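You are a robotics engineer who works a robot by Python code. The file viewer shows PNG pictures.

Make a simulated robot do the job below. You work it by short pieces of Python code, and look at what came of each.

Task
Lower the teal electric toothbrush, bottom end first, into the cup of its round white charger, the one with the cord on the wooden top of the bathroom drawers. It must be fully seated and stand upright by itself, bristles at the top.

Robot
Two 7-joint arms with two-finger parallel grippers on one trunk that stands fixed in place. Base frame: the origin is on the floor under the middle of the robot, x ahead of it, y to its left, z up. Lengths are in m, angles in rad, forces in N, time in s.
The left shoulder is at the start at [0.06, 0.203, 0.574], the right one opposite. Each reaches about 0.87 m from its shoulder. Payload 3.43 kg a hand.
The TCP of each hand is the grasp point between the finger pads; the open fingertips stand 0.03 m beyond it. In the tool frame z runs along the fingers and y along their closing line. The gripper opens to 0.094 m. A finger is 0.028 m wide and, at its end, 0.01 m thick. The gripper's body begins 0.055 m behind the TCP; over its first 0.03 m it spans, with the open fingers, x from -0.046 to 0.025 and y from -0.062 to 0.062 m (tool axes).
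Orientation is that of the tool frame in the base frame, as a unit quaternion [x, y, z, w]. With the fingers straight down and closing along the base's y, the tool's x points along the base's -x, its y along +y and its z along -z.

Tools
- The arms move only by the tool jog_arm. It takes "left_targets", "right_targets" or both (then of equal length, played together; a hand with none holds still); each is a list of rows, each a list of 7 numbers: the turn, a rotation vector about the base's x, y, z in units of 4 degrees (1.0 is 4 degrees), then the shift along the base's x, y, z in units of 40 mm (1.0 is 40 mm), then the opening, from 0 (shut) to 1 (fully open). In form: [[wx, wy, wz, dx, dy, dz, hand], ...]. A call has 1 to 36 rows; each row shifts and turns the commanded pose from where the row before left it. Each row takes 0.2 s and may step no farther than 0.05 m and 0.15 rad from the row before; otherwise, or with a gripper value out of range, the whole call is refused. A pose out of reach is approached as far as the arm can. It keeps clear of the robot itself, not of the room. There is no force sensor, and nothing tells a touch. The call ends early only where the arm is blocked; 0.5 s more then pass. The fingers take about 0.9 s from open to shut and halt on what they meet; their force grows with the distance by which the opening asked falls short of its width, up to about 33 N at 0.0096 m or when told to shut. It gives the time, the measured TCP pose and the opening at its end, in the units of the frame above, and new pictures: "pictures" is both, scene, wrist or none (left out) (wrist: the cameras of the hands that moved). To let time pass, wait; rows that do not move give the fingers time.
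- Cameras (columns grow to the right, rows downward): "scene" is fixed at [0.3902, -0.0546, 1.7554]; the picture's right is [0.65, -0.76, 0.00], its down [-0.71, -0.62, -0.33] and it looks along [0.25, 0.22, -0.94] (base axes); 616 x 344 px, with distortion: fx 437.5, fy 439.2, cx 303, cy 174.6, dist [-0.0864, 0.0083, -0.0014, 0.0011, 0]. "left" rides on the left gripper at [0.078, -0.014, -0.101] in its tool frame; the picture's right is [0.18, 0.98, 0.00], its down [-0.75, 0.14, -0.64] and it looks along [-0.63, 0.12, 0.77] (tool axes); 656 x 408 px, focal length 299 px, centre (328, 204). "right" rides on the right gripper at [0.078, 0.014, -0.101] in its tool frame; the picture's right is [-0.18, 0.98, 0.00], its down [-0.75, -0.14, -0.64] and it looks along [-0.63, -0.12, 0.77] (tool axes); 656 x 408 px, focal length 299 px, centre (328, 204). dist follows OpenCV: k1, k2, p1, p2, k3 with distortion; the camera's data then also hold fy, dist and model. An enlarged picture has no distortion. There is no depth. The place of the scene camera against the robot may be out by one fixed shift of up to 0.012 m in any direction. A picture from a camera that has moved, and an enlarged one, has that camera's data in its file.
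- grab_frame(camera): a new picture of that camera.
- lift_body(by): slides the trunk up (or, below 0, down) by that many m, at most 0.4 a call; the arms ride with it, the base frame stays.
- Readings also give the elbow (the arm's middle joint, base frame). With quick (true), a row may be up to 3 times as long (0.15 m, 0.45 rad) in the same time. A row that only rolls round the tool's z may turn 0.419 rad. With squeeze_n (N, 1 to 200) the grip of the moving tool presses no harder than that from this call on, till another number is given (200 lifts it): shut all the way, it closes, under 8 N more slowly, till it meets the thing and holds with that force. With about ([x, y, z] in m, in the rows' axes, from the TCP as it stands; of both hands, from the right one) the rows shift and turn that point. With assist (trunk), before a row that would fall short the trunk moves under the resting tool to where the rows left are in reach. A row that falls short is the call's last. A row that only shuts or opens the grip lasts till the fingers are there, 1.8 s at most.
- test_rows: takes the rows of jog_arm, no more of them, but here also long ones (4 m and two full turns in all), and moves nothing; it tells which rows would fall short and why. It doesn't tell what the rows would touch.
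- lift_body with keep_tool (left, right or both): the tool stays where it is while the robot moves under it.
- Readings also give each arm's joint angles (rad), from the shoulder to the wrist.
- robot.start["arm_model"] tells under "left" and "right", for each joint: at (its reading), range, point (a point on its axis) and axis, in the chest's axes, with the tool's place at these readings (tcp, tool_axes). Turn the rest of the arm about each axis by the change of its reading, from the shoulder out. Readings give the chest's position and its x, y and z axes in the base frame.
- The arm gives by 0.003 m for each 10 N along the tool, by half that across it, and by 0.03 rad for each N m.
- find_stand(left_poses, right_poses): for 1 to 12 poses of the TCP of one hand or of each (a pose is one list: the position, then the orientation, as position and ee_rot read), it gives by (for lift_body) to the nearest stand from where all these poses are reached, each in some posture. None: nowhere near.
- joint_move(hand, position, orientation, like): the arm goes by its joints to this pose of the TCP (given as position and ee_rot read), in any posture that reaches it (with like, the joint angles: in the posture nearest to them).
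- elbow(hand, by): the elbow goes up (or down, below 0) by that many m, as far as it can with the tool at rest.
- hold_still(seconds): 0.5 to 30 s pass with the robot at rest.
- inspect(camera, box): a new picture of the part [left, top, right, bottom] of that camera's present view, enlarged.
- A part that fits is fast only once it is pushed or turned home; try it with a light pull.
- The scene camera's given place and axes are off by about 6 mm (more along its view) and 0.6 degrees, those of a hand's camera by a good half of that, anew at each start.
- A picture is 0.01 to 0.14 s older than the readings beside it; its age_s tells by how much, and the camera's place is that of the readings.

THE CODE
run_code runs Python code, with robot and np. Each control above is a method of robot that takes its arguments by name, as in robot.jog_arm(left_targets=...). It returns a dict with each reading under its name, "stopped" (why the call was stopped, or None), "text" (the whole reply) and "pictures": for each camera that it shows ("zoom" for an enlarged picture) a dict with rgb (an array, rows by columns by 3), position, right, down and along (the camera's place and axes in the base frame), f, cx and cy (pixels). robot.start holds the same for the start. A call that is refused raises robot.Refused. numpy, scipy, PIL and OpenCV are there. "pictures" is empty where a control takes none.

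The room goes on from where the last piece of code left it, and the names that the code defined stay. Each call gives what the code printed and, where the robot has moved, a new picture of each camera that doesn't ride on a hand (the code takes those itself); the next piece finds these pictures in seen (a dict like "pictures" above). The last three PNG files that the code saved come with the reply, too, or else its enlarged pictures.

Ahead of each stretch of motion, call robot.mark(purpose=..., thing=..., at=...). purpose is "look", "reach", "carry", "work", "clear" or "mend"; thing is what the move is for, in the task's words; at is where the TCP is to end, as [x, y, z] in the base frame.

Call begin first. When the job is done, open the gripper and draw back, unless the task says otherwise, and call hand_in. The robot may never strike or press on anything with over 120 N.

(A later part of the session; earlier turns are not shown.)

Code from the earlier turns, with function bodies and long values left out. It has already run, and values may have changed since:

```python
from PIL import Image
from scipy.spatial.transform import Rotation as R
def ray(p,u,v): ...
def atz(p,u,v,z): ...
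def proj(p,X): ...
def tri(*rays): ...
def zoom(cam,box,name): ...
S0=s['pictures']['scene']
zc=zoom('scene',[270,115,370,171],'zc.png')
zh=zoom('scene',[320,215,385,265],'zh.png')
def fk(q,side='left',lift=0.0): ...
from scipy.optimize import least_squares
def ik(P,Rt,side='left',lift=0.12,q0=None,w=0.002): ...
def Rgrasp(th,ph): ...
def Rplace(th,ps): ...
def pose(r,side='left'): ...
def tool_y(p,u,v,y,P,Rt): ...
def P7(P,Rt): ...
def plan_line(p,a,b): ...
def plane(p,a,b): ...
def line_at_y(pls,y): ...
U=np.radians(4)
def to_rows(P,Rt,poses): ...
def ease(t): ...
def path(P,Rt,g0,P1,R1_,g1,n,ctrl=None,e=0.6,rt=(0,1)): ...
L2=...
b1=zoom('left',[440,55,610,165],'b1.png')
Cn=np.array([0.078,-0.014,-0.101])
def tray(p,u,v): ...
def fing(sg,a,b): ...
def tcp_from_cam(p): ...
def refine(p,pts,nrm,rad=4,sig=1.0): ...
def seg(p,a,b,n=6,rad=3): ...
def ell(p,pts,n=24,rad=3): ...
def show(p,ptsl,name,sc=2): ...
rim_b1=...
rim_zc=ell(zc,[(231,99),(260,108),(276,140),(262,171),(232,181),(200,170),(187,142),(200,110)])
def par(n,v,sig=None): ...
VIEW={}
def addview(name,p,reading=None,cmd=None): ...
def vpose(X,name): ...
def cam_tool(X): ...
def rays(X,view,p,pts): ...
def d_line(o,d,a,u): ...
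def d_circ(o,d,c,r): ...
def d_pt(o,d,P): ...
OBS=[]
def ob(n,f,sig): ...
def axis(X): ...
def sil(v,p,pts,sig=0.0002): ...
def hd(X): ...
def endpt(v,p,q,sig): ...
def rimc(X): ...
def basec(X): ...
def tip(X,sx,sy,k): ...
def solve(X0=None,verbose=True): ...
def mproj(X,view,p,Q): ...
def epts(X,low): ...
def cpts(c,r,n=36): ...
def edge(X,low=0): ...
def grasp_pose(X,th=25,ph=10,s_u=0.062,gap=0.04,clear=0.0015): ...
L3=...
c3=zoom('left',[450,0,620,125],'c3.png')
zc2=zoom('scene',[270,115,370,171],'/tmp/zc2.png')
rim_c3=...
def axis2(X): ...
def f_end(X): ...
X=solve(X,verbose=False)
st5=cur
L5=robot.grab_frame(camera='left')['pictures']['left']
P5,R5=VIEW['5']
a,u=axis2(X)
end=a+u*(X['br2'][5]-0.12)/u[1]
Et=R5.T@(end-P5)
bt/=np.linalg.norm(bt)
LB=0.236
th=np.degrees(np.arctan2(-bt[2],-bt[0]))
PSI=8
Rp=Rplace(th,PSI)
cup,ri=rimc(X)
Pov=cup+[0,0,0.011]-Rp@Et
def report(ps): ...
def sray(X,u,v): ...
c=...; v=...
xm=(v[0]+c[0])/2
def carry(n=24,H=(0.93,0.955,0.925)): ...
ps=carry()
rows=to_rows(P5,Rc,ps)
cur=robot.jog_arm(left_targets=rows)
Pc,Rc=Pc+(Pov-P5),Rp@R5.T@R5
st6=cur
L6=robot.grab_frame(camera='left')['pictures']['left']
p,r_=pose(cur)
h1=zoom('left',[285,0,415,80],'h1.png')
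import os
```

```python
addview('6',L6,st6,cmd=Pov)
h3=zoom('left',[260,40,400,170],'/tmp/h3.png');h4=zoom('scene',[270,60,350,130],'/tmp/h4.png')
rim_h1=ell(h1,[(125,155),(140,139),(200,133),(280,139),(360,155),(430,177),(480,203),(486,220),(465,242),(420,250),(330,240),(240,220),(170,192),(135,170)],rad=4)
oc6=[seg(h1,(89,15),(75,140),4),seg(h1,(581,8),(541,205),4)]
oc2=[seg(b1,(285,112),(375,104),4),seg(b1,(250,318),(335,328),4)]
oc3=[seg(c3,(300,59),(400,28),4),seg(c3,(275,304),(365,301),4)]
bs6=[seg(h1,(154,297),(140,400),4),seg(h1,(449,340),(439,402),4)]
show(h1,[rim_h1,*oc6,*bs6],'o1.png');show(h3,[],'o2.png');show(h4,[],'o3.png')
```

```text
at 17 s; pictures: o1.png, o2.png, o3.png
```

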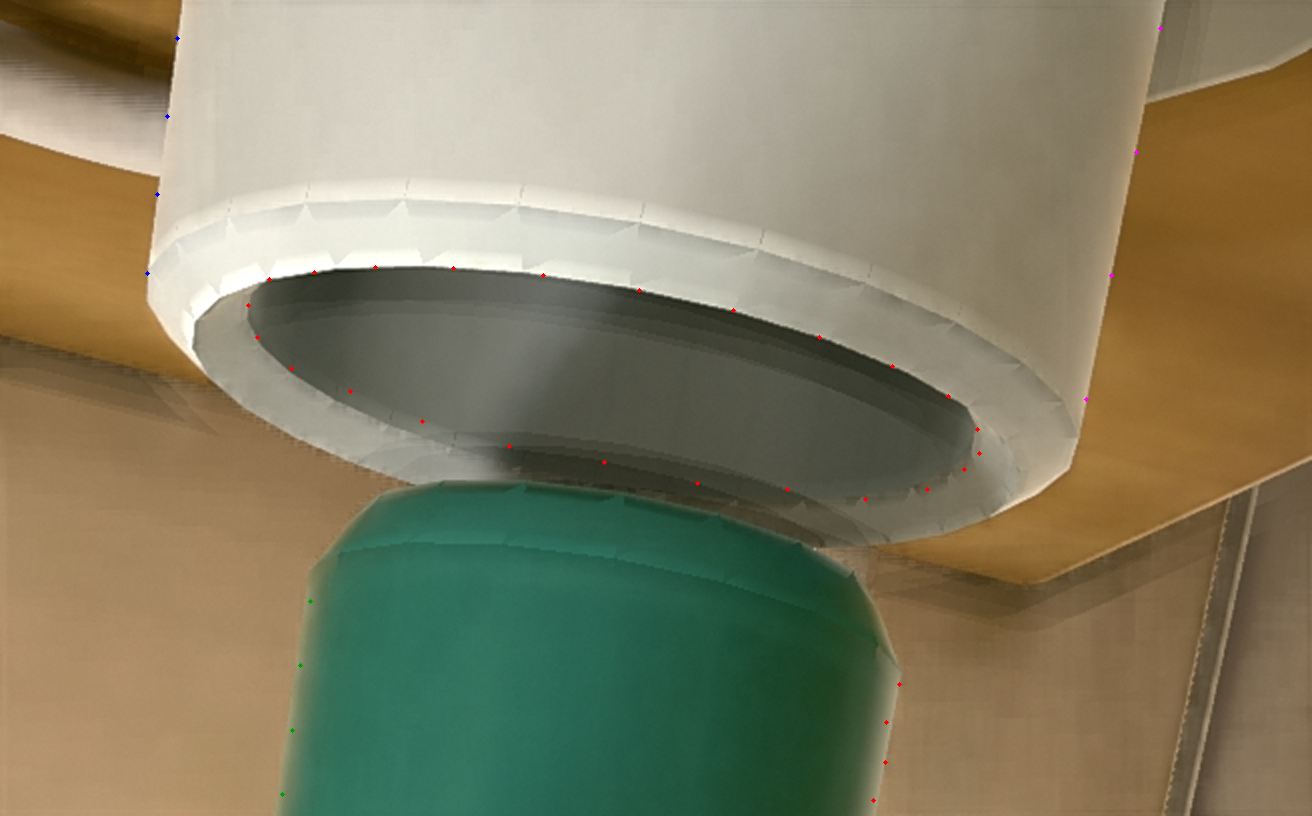

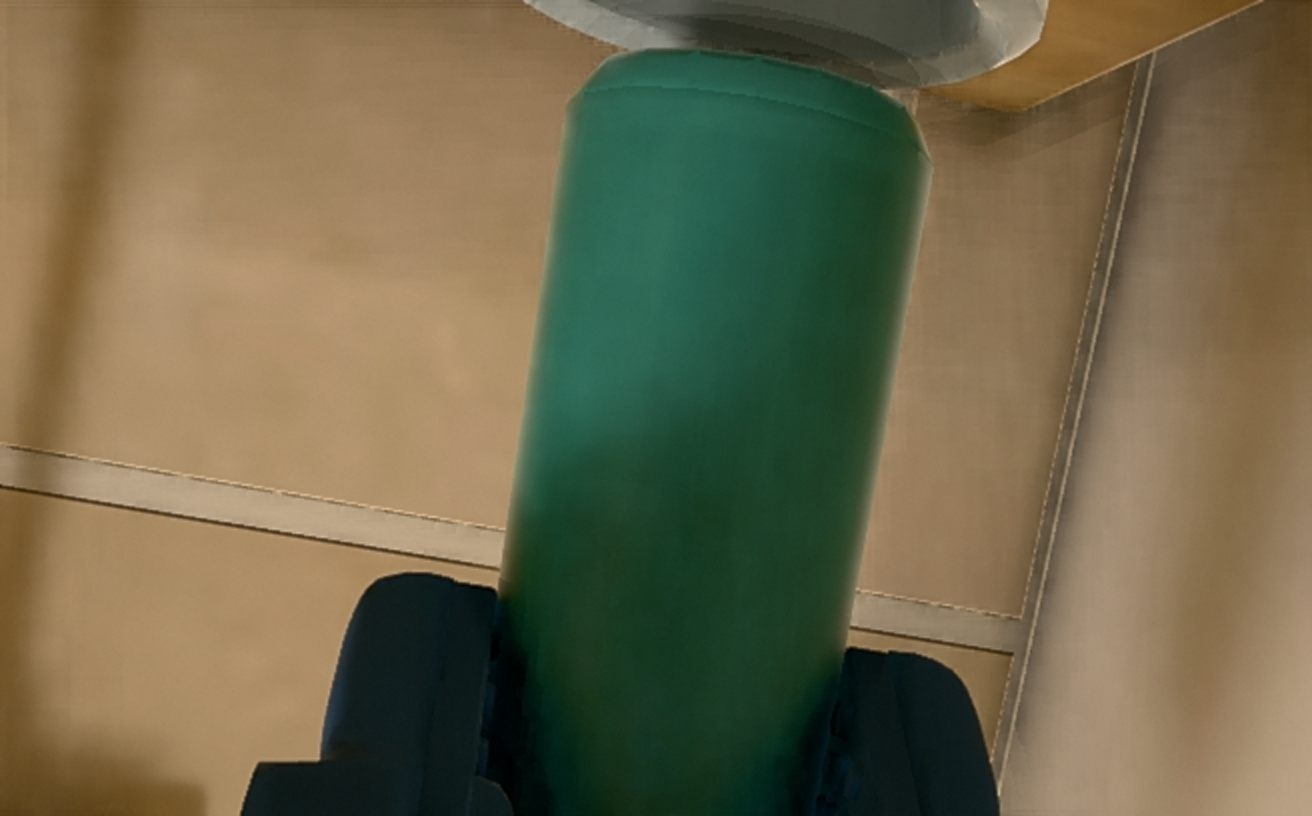

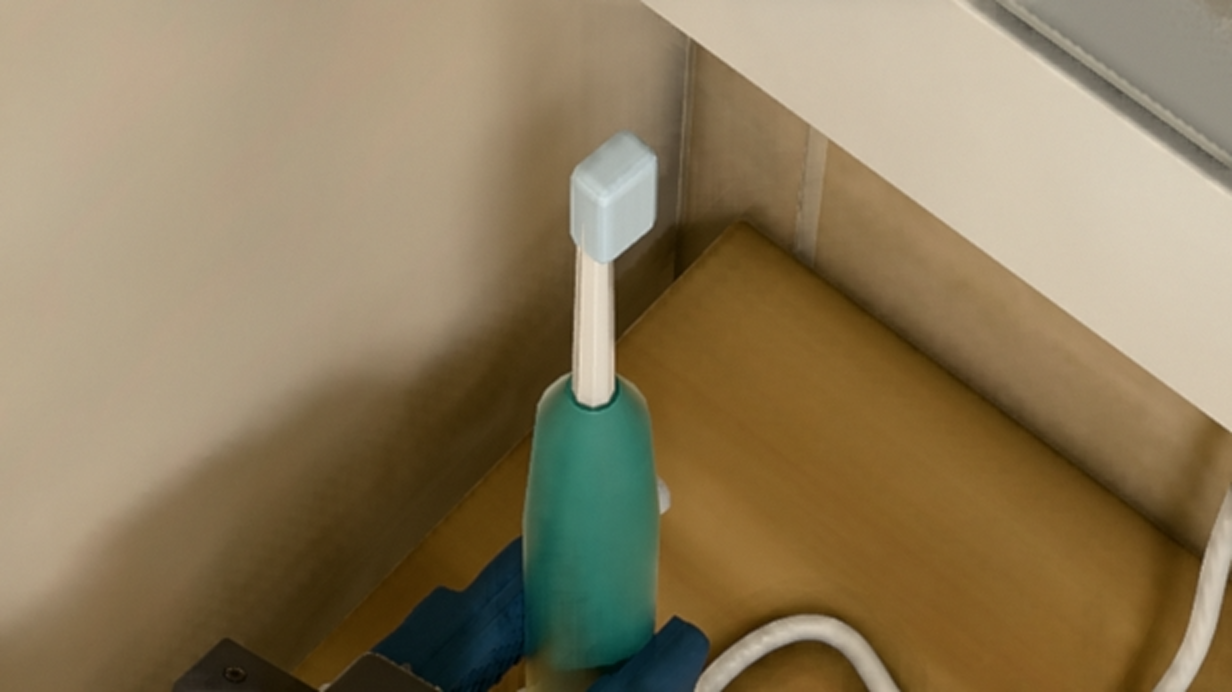

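```python
par('ro',[0.0205]);par('ih',[*Et,np.radians(th),0.0]);par('sn',[0.16])
def cupax(X): return rimc(X)[0],np.array([0,0,1.])
for v,p,L in [('6',h1,oc6),('2',b1,oc2),('3',c3,oc3)]:
    for pts in L: ob('oc'+v,lambda X,v=v,p=p,pts=pts:np.abs(d_line(*rays(X,v,p,pts),*cupax(X)))-X['ro'][0],0.00015)
ob('rim6',lambda X:d_circ(*rays(X,'6',h1,rim_h1),*rimc(X)),0.0008)
def inh(X): i=X['ih'];b=np.array([-np.cos(i[3]),i[4],-np.sin(i[3])]);return i[:3],b/np.linalg.norm(b)
def inw(X,v): e,b=inh(X);P,Rt=vpose(X,v);return P+Rt@e,Rt@b
hl=seg(h3,(283,57),(250,288),6,rad=0);hr=seg(h3,(466,86),(424,318),6,rad=0)
for p,pts in [(h3,hl),(h3,hr),(h1,np.array([(154,290),(139.5,400)])),(h1,np.array([(450,340),(439,405)]))]:
    ob('ihs',lambda X,p=p,pts=pts:np.abs(d_line(*rays(X,'T',p,pts),*inh(X)))-X['br'][4],0.0002)
def f_e(X):
    o,d=rays(X,'6',h1,[(222,241),(262,240),(312,245),(360,256),(400,270)]);e,b=inw(X,'6');return d_circ(o,d,e,X['br'][4]-0.0018)
ob('ihe',f_e,0.0004)
ob('ihy',lambda X:[X['ih'][1],X['ih'][4]*0.05],0.0005)
ob('neck0',lambda X:d_pt(*rays(X,'S',zh,[(233.5,118)]),axis(X)[0]+axis(X)[1]*((X['br'][5]-0.12)/axis(X)[1][1]-X['sn'][0])),0.0005)
ob('neck6',lambda X:d_pt(*rays(X,'S',h4,[(297,193)]),inw(X,'6')[0]+inw(X,'6')[1]*X['sn'][0]),0.0005)
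for pts in ([(261.5,275),(262,325)],[(329.5,270),(328,310)]):
    ob('silS6',lambda X,pts=pts:np.abs(d_line(*rays(X,'S',h4,pts),*inw(X,'6')))-X['br'][4],0.0005)
X=solve(X)
e,b=inw(X,'6');cup,ri=rimc(X);print('end-cup',(e-cup).round(4),'tilt deg',np.degrees(b[:2]).round(2),ri,X['ro'],X['br'][4])
show(b1,oc2,'o1.png',1);show(c3,oc3,'o2.png',1)
show(h1,[mproj(X,'6',h1,cpts(cup,ri)),mproj(X,'6',h1,cpts(e,X['br'][4]-0.0018))],'o3.png')
```

```text
cost 262.41006220562014 380
mL [ 0.0023  0.0001 -0.0006  0.001  -0.0077  0.0009] +- [0.6 0.5 0.7 2.6 2.6 2.1]
mS [ 0.0036  0.0013  0.0083  0.0064  0.007  -0.003 ] +- [4.2 3.5 4.3 4.5 3.6 3.2]
mR [ 0. -0.  0.  0. -0. -0.] +- [3. 3. 3. 4. 4. 4.]
v0 [ 0.0003  0.      0.0007 -0.0006 -0.0007  0.0003] +- [0.7 0.7 0.6 1.9 2.  2. ]
v1 [ 0.0002  0.     -0.0002  0.0009  0.0007 -0.0006] +- [0.6 0.6 0.6 1.8 1.9 1.7]
v2 [ 0.0004 -0.0004 -0.0008 -0.0004  0.001  -0.001 ] +- [0.4 0.5 0.5 1.8 1.8 1.6]
tab [ 0.5473  0.8497 -0.0032  0.0178] +- [0.5 1.  3.  0.5]
br [ 0.6     0.8655 -0.0041 -0.0372  0.0136  0.1708] +- [0.6 1.  4.3 7.5 0.1 0.5]
ch [0.7123 0.2    0.0302 0.0164 0.0356] +- [1.  0.6 0.4 0.1 0.3]
hd [ 0.6003 -0.053   0.8709] +- [1.4 1.3 2. ]
tip [0.0133 0.0293 0.0004] +- [0.2 0.7 0.3]
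gap [0.0941 0.052 ] +- [0.2 0.2]
bev [0.0004] +- [0.3]
v3 [ 0.0002  0.0002 -0.0005 -0.0007  0.0011  0.001 ] +- [0.4 0.5 0.5 1.9 1.9 1.7]
br2 [ 0.5948  0.8632 -0.0163 -0.0357  0.0136  0.1167] +- [0.6 1.  3.9 8.2 0.4 0.6]
hd2 [ 0.5989 -0.107   0.871 ] +- [1.2 1.5 2. ]
v4 [-0.0002 -0.      0.0002 -0.0002 -0.0001 -0.0001] +- [0.4 0.7 0.6 2.  2.  1.8]
v5 [ 0. -0. -0.  0. -0.  0.] +- [0.7 0.7 0.7 2.  2.  2. ]
v6 [-0.0009  0.0001  0.0006  0.001   0.0009  0.0001] +- [0.6 0.5 0.6 1.9 2.  2. ]
ro [0.0209] +- [0.1]
ih [ 0.0463  0.0002  0.0474  0.4698 -0.0025] +- [0.4 0.2 1.2 8.3 3.9]
sn [0.1618] +- [1.]
[('sil2', 0.11), ('sil2', 0.12), ('sil1', 0.2), ('silS', 0.38), ('silS', 0.3), ('rest', 0.42), ('tilt', 29.16), ('hd1', 0.08), ('hdS', 0.08), ('hdx', 0.39), ('end2', 0.16), ('end2', 0.21), ('end1', 0.21), ('endS', 0.14), ('endS', 0.08), ('rim2', 0.08), ('rimS', 0.16), ('base2', 0.14), ('baseS', 0.36), ('tip', 0.16), ('tip', 0.1), ('tip', 0.19), ('tip', 0.12), ('tip', 0.15), ('tip', 0.16), ('edge00', 0.18), ('edge10', 0.14), ('edge10', 0.63), ('edge20', 0.53), ('edge20', 0.52), ('edge01', 0.54), ('edge11', 0.11), ('edge11', 0.08), ('edge21', 0.22), ('edge21', 0.15), ('edgeS1', 0.14), ('rim3', 0.09), ('base3', 0.48), ('edge31', 0.18), ('sil3', 0.19), ('sil3', 0.11), ('same', 0.15), ('hd2S', 0.05), ('hd2x', 0.41), ('end3', 0.07), ('sil4', 0.29), ('sil4', 0.22), ('edge41', 0.34), ('oc6', 0.11), ('oc6', 0.13), ('oc2', 0.05), ('oc2', 0.07), ('oc3', 0.09), ('oc3', 0.07), ('rim6', 3.38), ('ihs', 0.04), ('ihs', 0.04), ('ihs', 0.09), ('ihs', 0.05), ('ihe', 0.06), ('ihy', 0.17), ('neck0', 0.31), ('neck6', 0.17), ('silS6', 0.24), ('silS6', 0.17)]
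end-cup [0.0007 0.0018 0.0116] tilt deg [-1.34 -0.24] 0.01636879170874503 [0.02092238] 0.0135878859512989
at 17 s; pictures: o1.png, o2.png, o3.png
```

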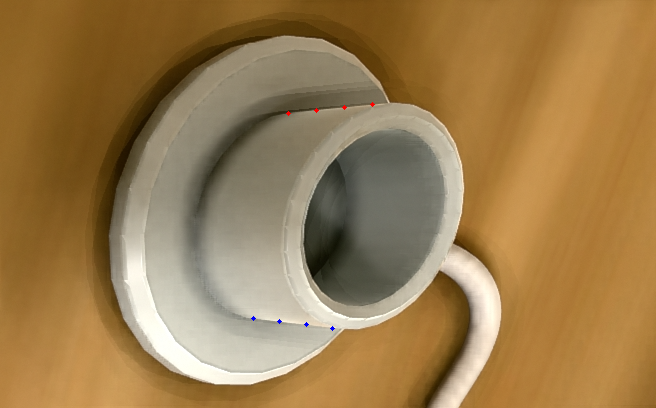

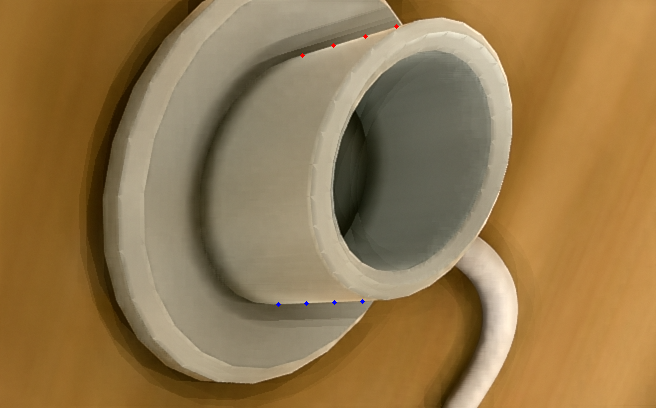

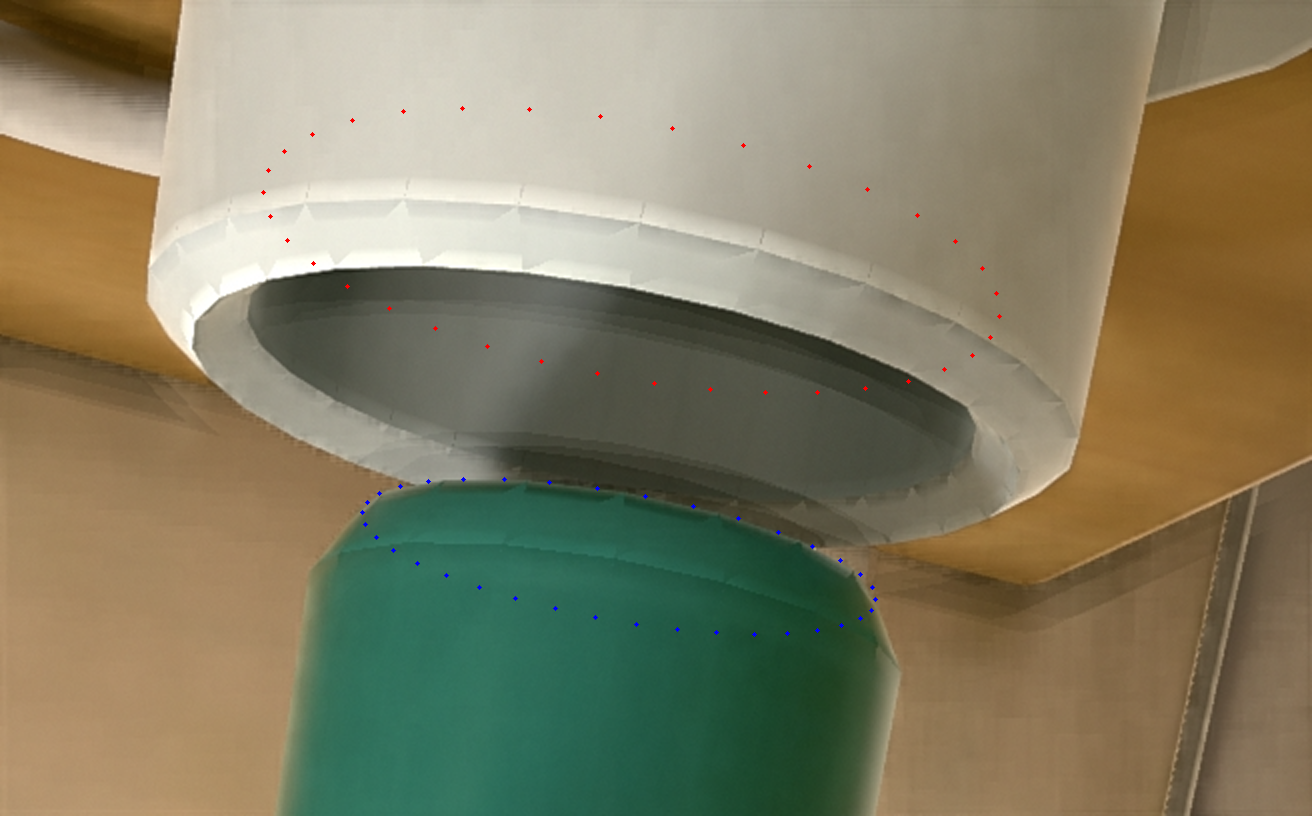

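```python
OBS[:]=[o for o in OBS if o[0] not in('rim6','rim2','rim3','rimS')]
def d_circ_img(X,v,p,pts,c,r,half=None):
    t=np.linspace(0,2*np.pi,361);Q=c+r*np.c_[np.cos(t),np.sin(t),0*t]
    o,_=rays(X,v,p,[(0,0)]);w=(c-o)[:2];w/=np.linalg.norm(w)
    q=mproj(X,v,p,Q);tg=np.diff(q,axis=0);mid=(q[1:]+q[:-1])/2;tg/=np.linalg.norm(tg,axis=1)[:,None]
    side=np.cos(t[:-1])*w[0]+np.sin(t[:-1])*w[1]
    D=np.linalg.norm(np.asarray(pts,float)[:,None]-mid[None],axis=2)
    if half=='far': D=D+1e4*(side<-0.3)
    if half=='near': D=D+1e4*(side>0.3)
    k=D.argmin(1);dv=np.asarray(pts,float)-mid[k]
    return (dv[:,0]*tg[k,1]-dv[:,1]*tg[k,0])*np.linalg.norm(c-o)/p['f']
par('cham',[0.002,0.0015,0.0185],[0.001,0.001,0.001]);par('foot',[0.0005],0.001)
def cA(X): c,r=rimc(X);return c-[0,0,X['cham'][0]],r
def cB(X): c,r=rimc(X);return c,X['cham'][2]
def cC(X): c,r=rimc(X);return c-[0,0,X['cham'][1]],X['ro'][0]
def basec(X): c=X['ch'];return np.array([c[0],c[1],X['tab'][1]+X['foot'][0]]),c[4]
def obc(n,v,p,pts,cf,half,sig): ob(n,lambda X:d_circ_img(X,v,p,pts,*cf(X),half),sig)
def farpts(v,p,pts):
    o,d=rays(X,v,p,pts);c=rimc(X)[0];Q=o+d*((c[2]-o[2])/d[:,2])[:,None];w=(c-o)[:2];w/=np.linalg.norm(w)
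    return pts[((Q-c)[:,:2]@w)>-0.003]
obc('A2','2',b1,farpts('2',b1,rim_b1),cA,'far',0.0003);obc('A3','3',c3,farpts('3',c3,rim_c3),cA,'far',0.0003);obc('AS','S',zc,farpts('S',zc,rim_zc),cA,'far',0.0005)
obc('A6','6',h1,[(124,150),(128,168),(146,185),(168,200),(197,211),(227,221),(433,249),(457,245),(480,234),(486,218)],cA,'far',0.0003)
obc('B6','6',h1,[(98,162),(110,146),(133,138),(166,134),(210,133),(262,136),(316,144),(368,156),(415,171),(455,189)],cB,'near',0.0003)
obc('C6','6',h1,[(88,116),(115,99),(153,91),(203,89),(261,92),(322,101),(382,115),(436,133),(480,156)],cC,'near',0.0003)
obc('C2','2',b1,[(302,175),(290,201),(284,228),(283,256),(288,281)],cC,'near',0.0003)
obc('C3','3',c3,[(331,99),(318,132),(310,164),(309,196),(313,226),(322,253)],cC,'near',0.0003)
par('bk',[0.85,0.275])
bk=lambda X:np.array([*X['bk'],X['tab'][1]])
ob('bk6',lambda X:d_pt(*rays(X,'6',h1,[(519,293)]),bk(X)),0.001);ob('bkS',lambda X:d_pt(*rays(X,'S',h4,[(371,110)]),bk(X)),0.001)
X['ch']=X['ch']+[0,0,0.004,0,0]
X=solve(X)
e,b=inw(X,'6');cup,ri=rimc(X);print('cup',cup,'end-cup',(e-cup).round(4),'tilt deg',np.degrees(b[:2]).round(2),ri,X['ro'],X['br'][4])
show(b1,[mproj(X,'2',b1,cpts(*f(X))) for f in(cA,cB,cC,basec)],'o1.png');show(c3,[mproj(X,'3',c3,cpts(*f(X))) for f in(cA,cB,cC,basec)],'o2.png')
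show(h1,[mproj(X,'6',h1,cpts(*f(X))) for f in(cA,cB,cC,basec)],'o3.png')
```

```text
cost 57.05563688452869 373
mL [ 0.0029 -0.001  -0.0025  0.0033 -0.0011  0.0024] +- [0.5 0.4 0.7 2.3 2.4 1.9]
mS [ 0.0039 -0.0021  0.0134  0.0074  0.0037 -0.0029] +- [4.3 3.4 4.3 4.5 3.6 3. ]
mR [ 0.  0.  0.  0. -0. -0.] +- [3. 3. 3. 4. 4. 4.]
v0 [ 0.0003  0.      0.0006 -0.0005 -0.0006  0.0003] +- [0.7 0.7 0.6 1.9 2.  2. ]
v1 [ 0.0002 -0.0001 -0.0001  0.0003  0.0003 -0.0003] +- [0.6 0.6 0.6 1.8 1.8 1.7]
v2 [-0.0003 -0.0006 -0.0005 -0.0005 -0.0008 -0.0016] +- [0.4 0.5 0.5 1.8 1.8 1.6]
tab [ 0.547   0.8498 -0.003   0.0179] +- [0.6 1.  2.8 0.5]
br [ 0.6002  0.8657 -0.0044 -0.0345  0.0138  0.1711] +- [0.6 1.  4.2 7.4 0.1 0.5]
ch [0.712  0.2003 0.035  0.0164 0.0356] +- [1.  0.5 0.7 0.1 0.3]
hd [ 0.6007 -0.0533  0.8703] +- [1.4 1.3 2. ]
tip [0.0135 0.0293 0.0009] +- [0.2 0.7 0.3]
gap [0.0942 0.0519] +- [0.2 0.2]
bev [0.0004] +- [0.3]
v3 [ 0.0002 -0.0001 -0.      0.0007  0.0008  0.0008] +- [0.4 0.5 0.5 1.8 1.8 1.7]
br2 [ 0.5948  0.8635 -0.0169 -0.033   0.0138  0.1165] +- [0.6 1.  3.8 8.1 0.4 0.6]
hd2 [ 0.5993 -0.1079  0.8703] +- [1.2 1.5 2. ]
v4 [-0.0001  0.      0.0002 -0.0001 -0.0002 -0.0003] +- [0.4 0.7 0.6 2.  2.  1.8]
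v5 [ 0.  0.  0.  0.  0. -0.] +- [0.7 0.7 0.7 2.  2.  2. ]
v6 [-0.0004  0.0008 -0.0003 -0.0003  0.001   0.    ] +- [0.6 0.5 0.6 1.8 1.9 2. ]
ro [0.021] +- [0.1]
ih [0.047  0.0001 0.0471 0.4577 0.0001] +- [0.4 0.2 1.2 8.4 3.9]
sn [0.1623] +- [1.]
cham [0.0018 0.0022 0.0187] +- [0.2 0.1 0.3]
foot [0.0029] +- [0.7]
bk [0.8596 0.2782] +- [2.1 1.3]
[('sil2', 0.1), ('sil2', 0.11), ('sil1', 0.18), ('silS', 0.27), ('silS', 0.29), ('rest', 0.37), ('tilt', 26.5), ('hd1', 0.11), ('hdS', 0.13), ('hdx', 0.21), ('end2', 0.31), ('end2', 0.05), ('end1', 0.05), ('endS', 0.64), ('endS', 0.6), ('base2', 0.15), ('baseS', 0.33), ('tip', 0.11), ('tip', 0.08), ('tip', 0.09), ('tip', 0.06), ('tip', 0.07), ('tip', 0.13), ('edge00', 0.12), ('edge10', 0.11), ('edge10', 0.49), ('edge20', 0.5), ('edge20', 0.5), ('edge01', 0.49), ('edge11', 0.15), ('edge11', 0.12), ('edge21', 0.21), ('edge21', 0.14), ('edgeS1', 0.21), ('base3', 0.5), ('edge31', 0.05), ('sil3', 0.2), ('sil3', 0.1), ('same', 0.13), ('hd2S', 0.05), ('hd2x', 0.62), ('end3', 0.07), ('sil4', 0.29), ('sil4', 0.22), ('edge41', 0.36), ('oc6', 0.02), ('oc6', 0.04), ('oc2', 0.04), ('oc2', 0.07), ('oc3', 0.04), ('oc3', 0.06), ('ihs', 0.03), ('ihs', 0.04), ('ihs', 0.07), ('ihs', 0.05), ('ihe', 0.07), ('ihy', 0.06), ('neck0', 0.28), ('neck6', 0.12), ('silS6', 0.2), ('silS6', 0.06), ('A2', 0.12), ('A3', 0.16), ('AS', 0.14), ('A6', 0.23), ('B6', 0.11), ('C6', 0.19), ('C2', 0.35), ('C3', 0.3), ('bk6', 0.41), ('bkS', 0.13)]
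cup [0.71203314 0.20028169 0.88484928] end-cup [0.0011 0.0019 0.0052] tilt deg [-0.68  0.08] 0.01638713142083548 [0.02100344] 0.01375120391233068
at 17 s; pictures: o1.png, o2.png, o3.png
```

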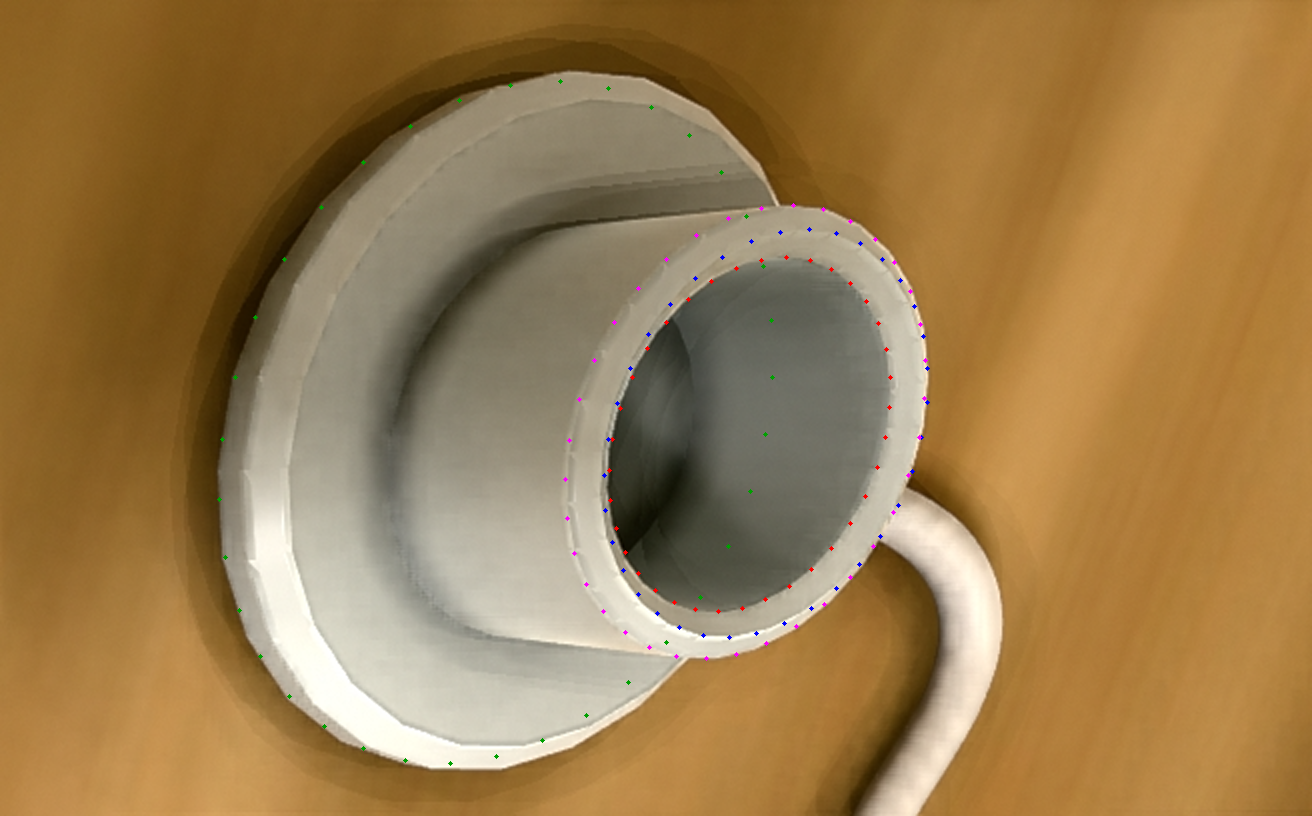

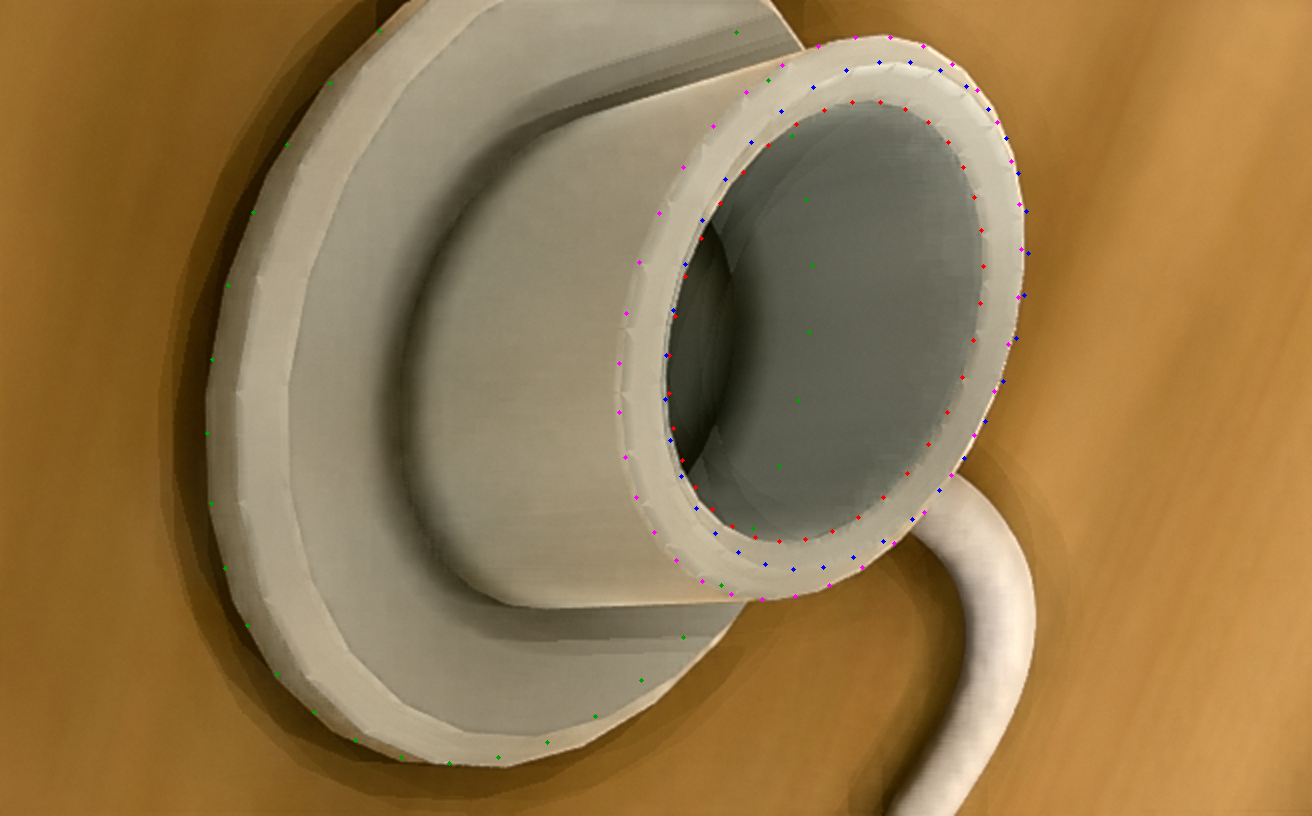

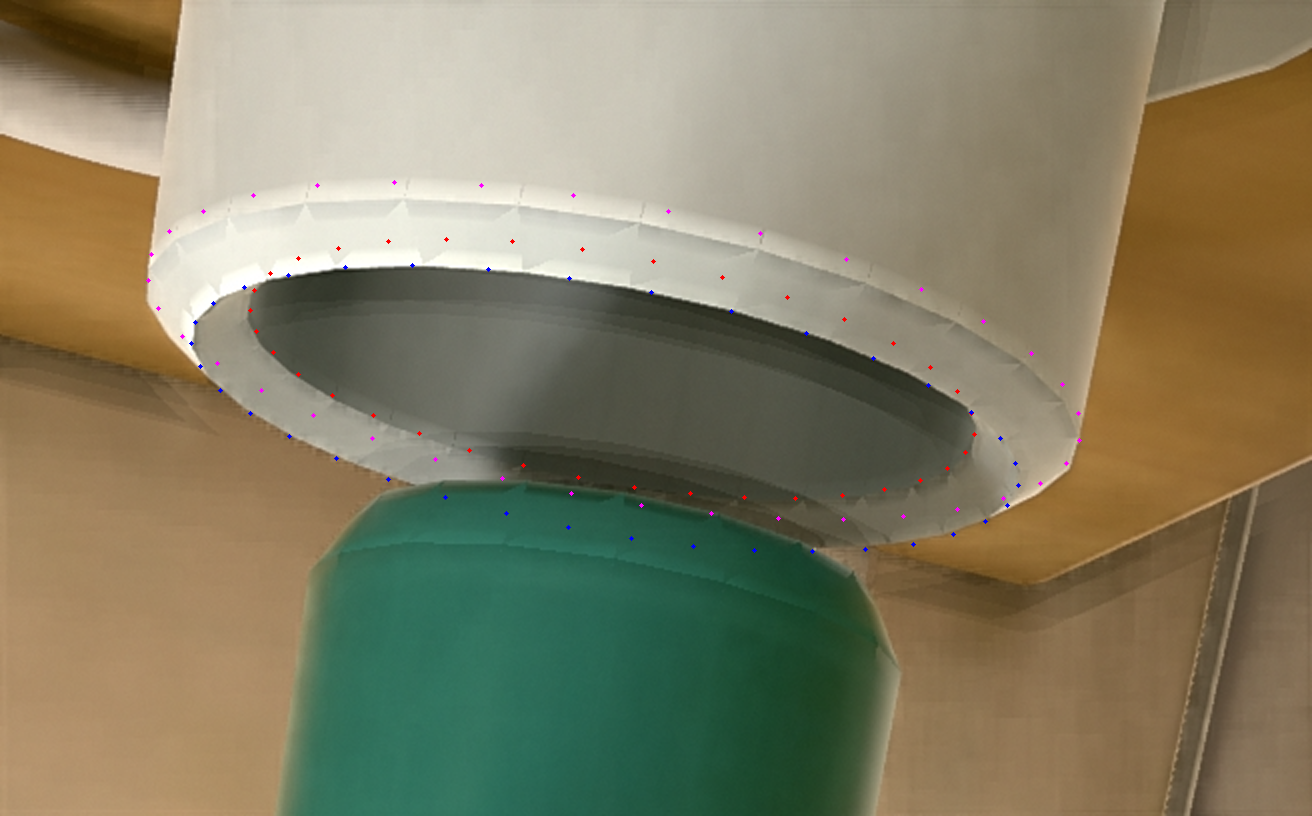

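```python
fl=[]
for v,p,pts in [('2',b1,[(337,159),(344,180),(346,200),(343,225),(330,255)]),('S',zc2,[(205,134),(231,125),(257,135)]),('3',c3,[(356,113),(364,135),(366,165),(360,205),(346,236)])]:
    o=least_squares(lambda z:d_circ_img(X,v,p,pts,np.array([cup[0],cup[1],z[0]]),ri,'far'),[0.86],x_scale=0.001,diff_step=1e-4);fl.append(o.x[0])
print('floor',np.round(fl,4))
zf_=float(np.mean(fl));D=e[2]-zf_;print('descent',D)
assert 0.026<D<0.035
P6,R6=vpose(X,'6')
off=cup-e;off[2]=0
fr=[0.04,0.15,0.35,0.58,0.78,0.92,1.0];la=[0.7,1,1,1,1,1,1]
ps=[(P6+off*l+[0,0,-(D+0.0005)*f],Rc,0) for f,l in zip(fr,la)]
rows=to_rows(P6,Rc,ps);Pseat=ps[-1][0]
print(robot.test_rows(left_targets=rows)['text'])
cur=robot.jog_arm(left_targets=rows);print(cur['text'],cur['stopped']);st7=cur
L7=robot.grab_frame(camera='left')['pictures']['left'];Image.fromarray(L7['rgb']).save('l.png')
p,r_=pose(cur);print(p-Pseat,R.from_matrix(r_@Rp.T).as_rotvec(),tcp_from_cam(L7)[0]-Pseat)
k1=zoom('left',[255,30,445,160],'k1.png')
k2=zoom('scene',[265,70,365,170],'k2.png')
```

```text
floor [0.8609 0.8597 0.8609]
descent 0.02950062806346765
every row is in reach
clock: 18.4
left_position: [0.6884, 0.1955, 0.9253]
left_ee_rot: [-0.06, 0.842, 0.036, 0.535]
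left_finger_gap: 0.0261
left_joint angles: [-0.867, 0.424, -0.805, 1.419, -0.653, 0.4, 0.677]
left_elbow: [0.1853, 0.2041, 1.0154]
right_position: [0.4242, -0.2028, 0.9782]
right_ee_rot: [0.001, 1.0, 0.001, 0.001]
right_finger_gap: 0.0942
right_joint angles: [-0.955, 0.269, -0.752, 1.035, -0.173, 1.977, 0.15]
right_elbow: [0.1477, -0.2368, 1.0263]
left joints allow a turn about the tool's z of: [4.014, -3.491]
trunk travel left (down, up): [-0.249, 0.001]
chest position: [0.0016, -0.0013, 0.6933]
chest axes: [[1.0, 0.0, -0.0019], [0.0, 1.0, 0.0002], [0.0019, -0.0002, 1.0]] None
[-0.00161255 -0.00182599  0.00251756] [-0.00226772 -0.00954421  0.00039596] [ 0.00014129 -0.0006974   0.00339464]
at 18 s; pictures: scene, l.png, k1.png, k2.png
```

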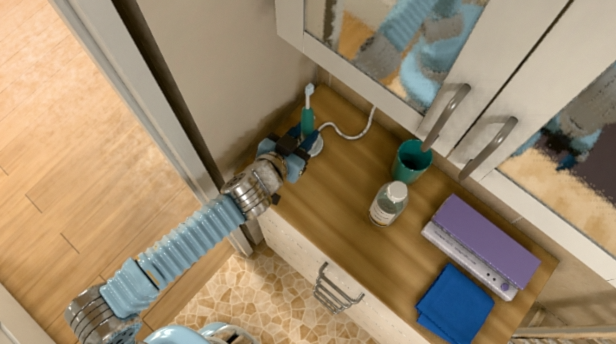

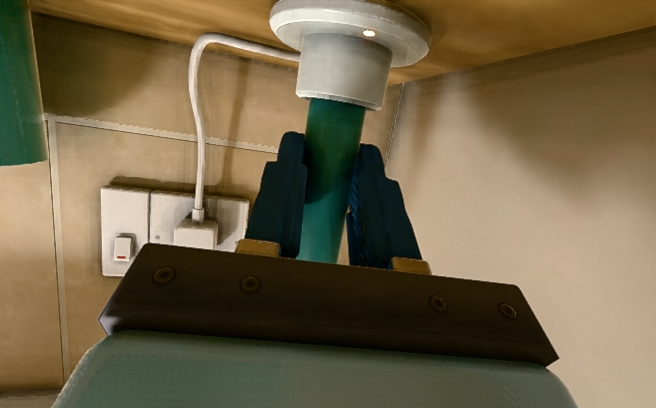

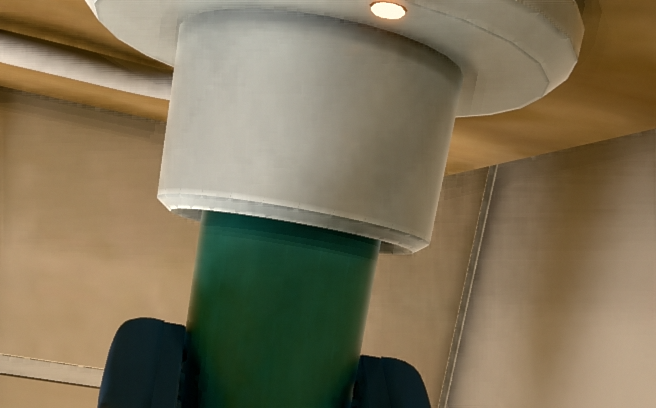

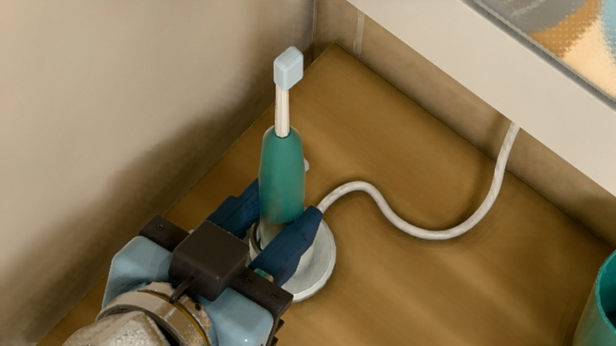

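```python
addview('7',L7,st7)
oc7=[seg(k1,(177,35),(159,190),4),seg(k1,(461,80),(431,236),4)]
for pts in oc7: ob('oc7',lambda X,pts=pts:np.abs(d_line(*rays(X,'7',k1,pts),*cupax(X)))-X['ro'][0],0.0002)
k3=zoom('left',[285,75,395,125],'/tmp/k3.png')
X=solve(X,verbose=False)
e,b=inw(X,'7');cup,ri=rimc(X);print('end-cup',(e-cup).round(4),'floor',zf_-cup[2],'tilt',np.degrees(b[:2]).round(2))
show(k3,[mproj(X,'7',k3,cpts(*f(X))) for f in(cB,cC)],'o1.png')
show(k1,[mproj(X,'7',k1,cpts(*f(X))) for f in(cB,cC)],'o2.png')
```

```text
end-cup [-0.0008 -0.0003 -0.0217] floor -0.024403480345699613 tilt [-1.06  0.02]
at 18 s; pictures: k3.png, o1.png, o2.png
```

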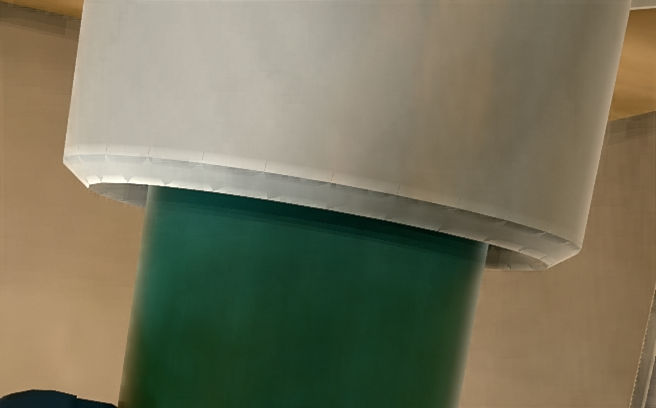

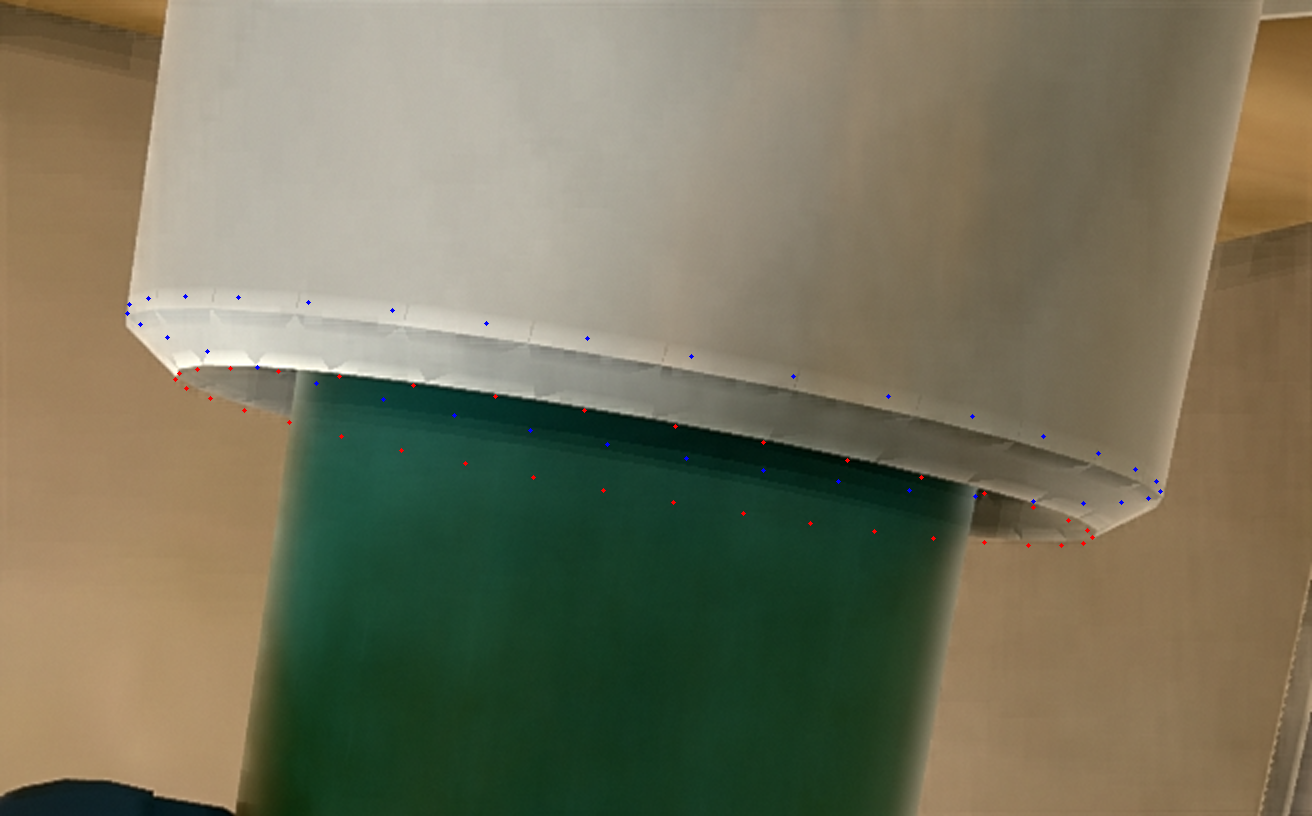

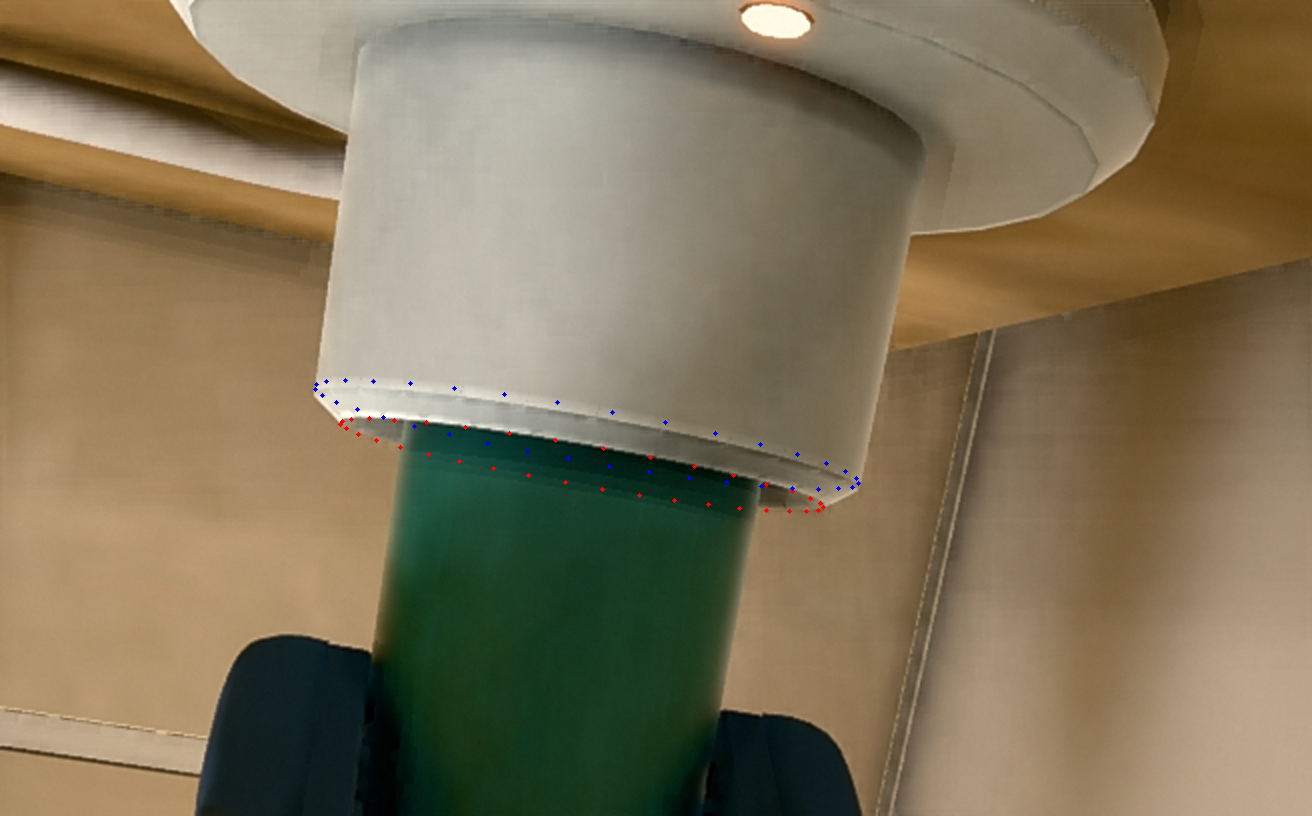

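```python
rows=[[0,0,0,0.0002/0.04,0,-0.0015/0.04,0],[0,0,0,0.0002/0.04,0,-0.001/0.04,0]]
cur=robot.jog_arm(left_targets=rows);st8=cur;print(cur['left_position'],cur['left_ee_rot'],cur['left_finger_gap'],cur['stopped'])
L8=robot.grab_frame(camera='left')['pictures']['left'];Image.fromarray(L8['rgb']).save('l.png')
p,r_=pose(cur);print(p-Pseat,R.from_matrix(r_@Rp.T).as_rotvec(),tcp_from_cam(L8)[0]-Pseat)
k4=zoom('left',[285,75,395,125],'k4.png')
k5=zoom('scene',[265,70,365,170],'k5.png')
```

```text
[0.6884, 0.1954, 0.9253] [-0.06, 0.842, 0.037, 0.535] 0.0261 None
[-0.00161255 -0.00192599  0.00251756] [-0.0005788  -0.00942576  0.00145792] [ 0.00014101 -0.00080739  0.00340651]
at 19 s; pictures: scene, l.png, k4.png, k5.png
```

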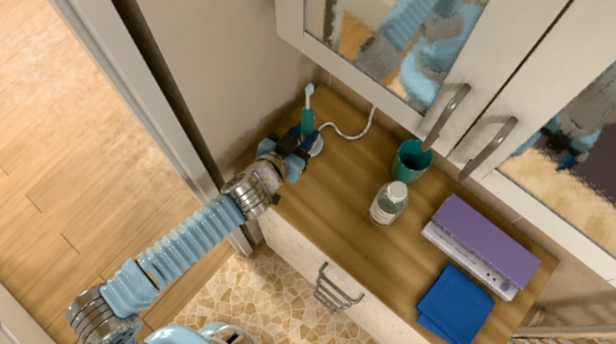

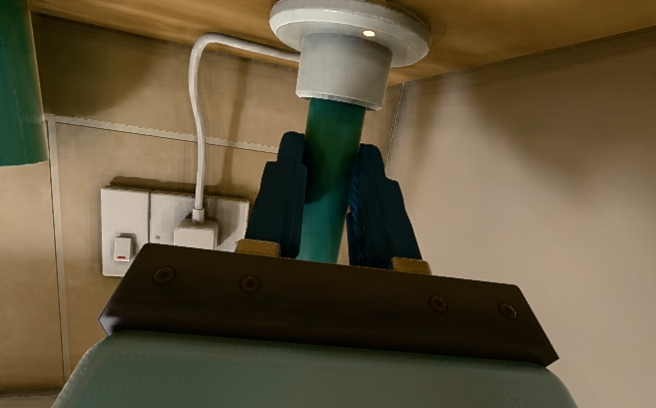

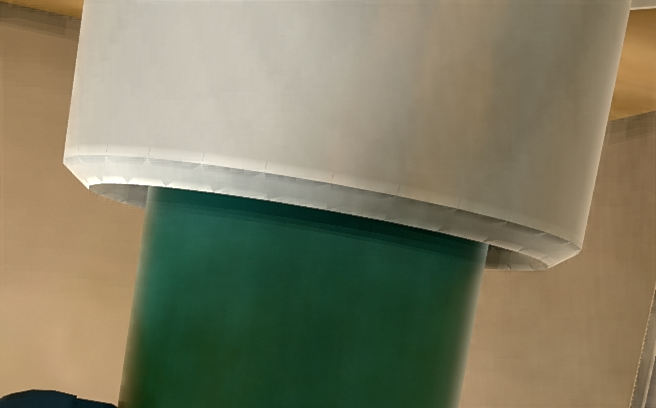

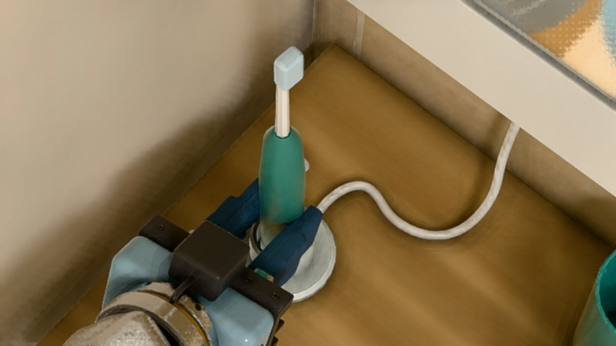

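```python
P8,R8=pose(st8)
Pend=P8+np.array([-0.115,-0.016,0.05])
ps=[(P8,Rc,0.6)]+path(P8,Rc,0.6,Pend,Rc,1.0,7,e=0.8)
rows=to_rows(P8,Rc,ps);rows[0]=[0,0,0,0,0,0,0.6]
t=robot.test_rows(left_targets=rows)['text'];print(t)
if 'every row' in t:
    robot.mark(purpose='clear',thing='teal electric toothbrush',at=[float(v) for v in Pend])
    cur=robot.jog_arm(left_targets=rows);st9=cur;print(cur['text'],cur['stopped'])
    L9=robot.grab_frame(camera='left')['pictures']['left'];Image.fromarray(L9['rgb']).save('l.png')
    m1=zoom('left',[250,20,430,200],'m1.png')
    m2=zoom('scene',[265,70,365,170],'m2.png')
```

```text
every row is in reach
clock: 21.4
left_position: [0.5734, 0.1804, 0.9703]
left_ee_rot: [-0.058, 0.842, 0.037, 0.535]
left_finger_gap: 0.0941
left_joint angles: [-1.527, 0.096, -1.129, 1.684, -1.089, 0.679, 0.984]
left_elbow: [0.0937, 0.2757, 1.027]
right_position: [0.4244, -0.2025, 0.9781]
right_ee_rot: [0.001, 1.0, 0.001, 0.0]
right_finger_gap: 0.0942
right_joint angles: [-0.953, 0.271, -0.754, 1.033, -0.171, 1.979, 0.148]
right_elbow: [0.1474, -0.2373, 1.0283]
left joints allow a turn about the tool's z of: [4.014, -3.665]
trunk travel left (down, up): [-0.249, 0.001]
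chest position: [0.0016, -0.0018, 0.6921]
chest axes: [[1.0, 0.0, -0.0018], [0.0, 1.0, 0.0], [0.0018, 0.0, 1.0]] None
at 21 s; pictures: scene, l.png, m1.png, m2.png
```

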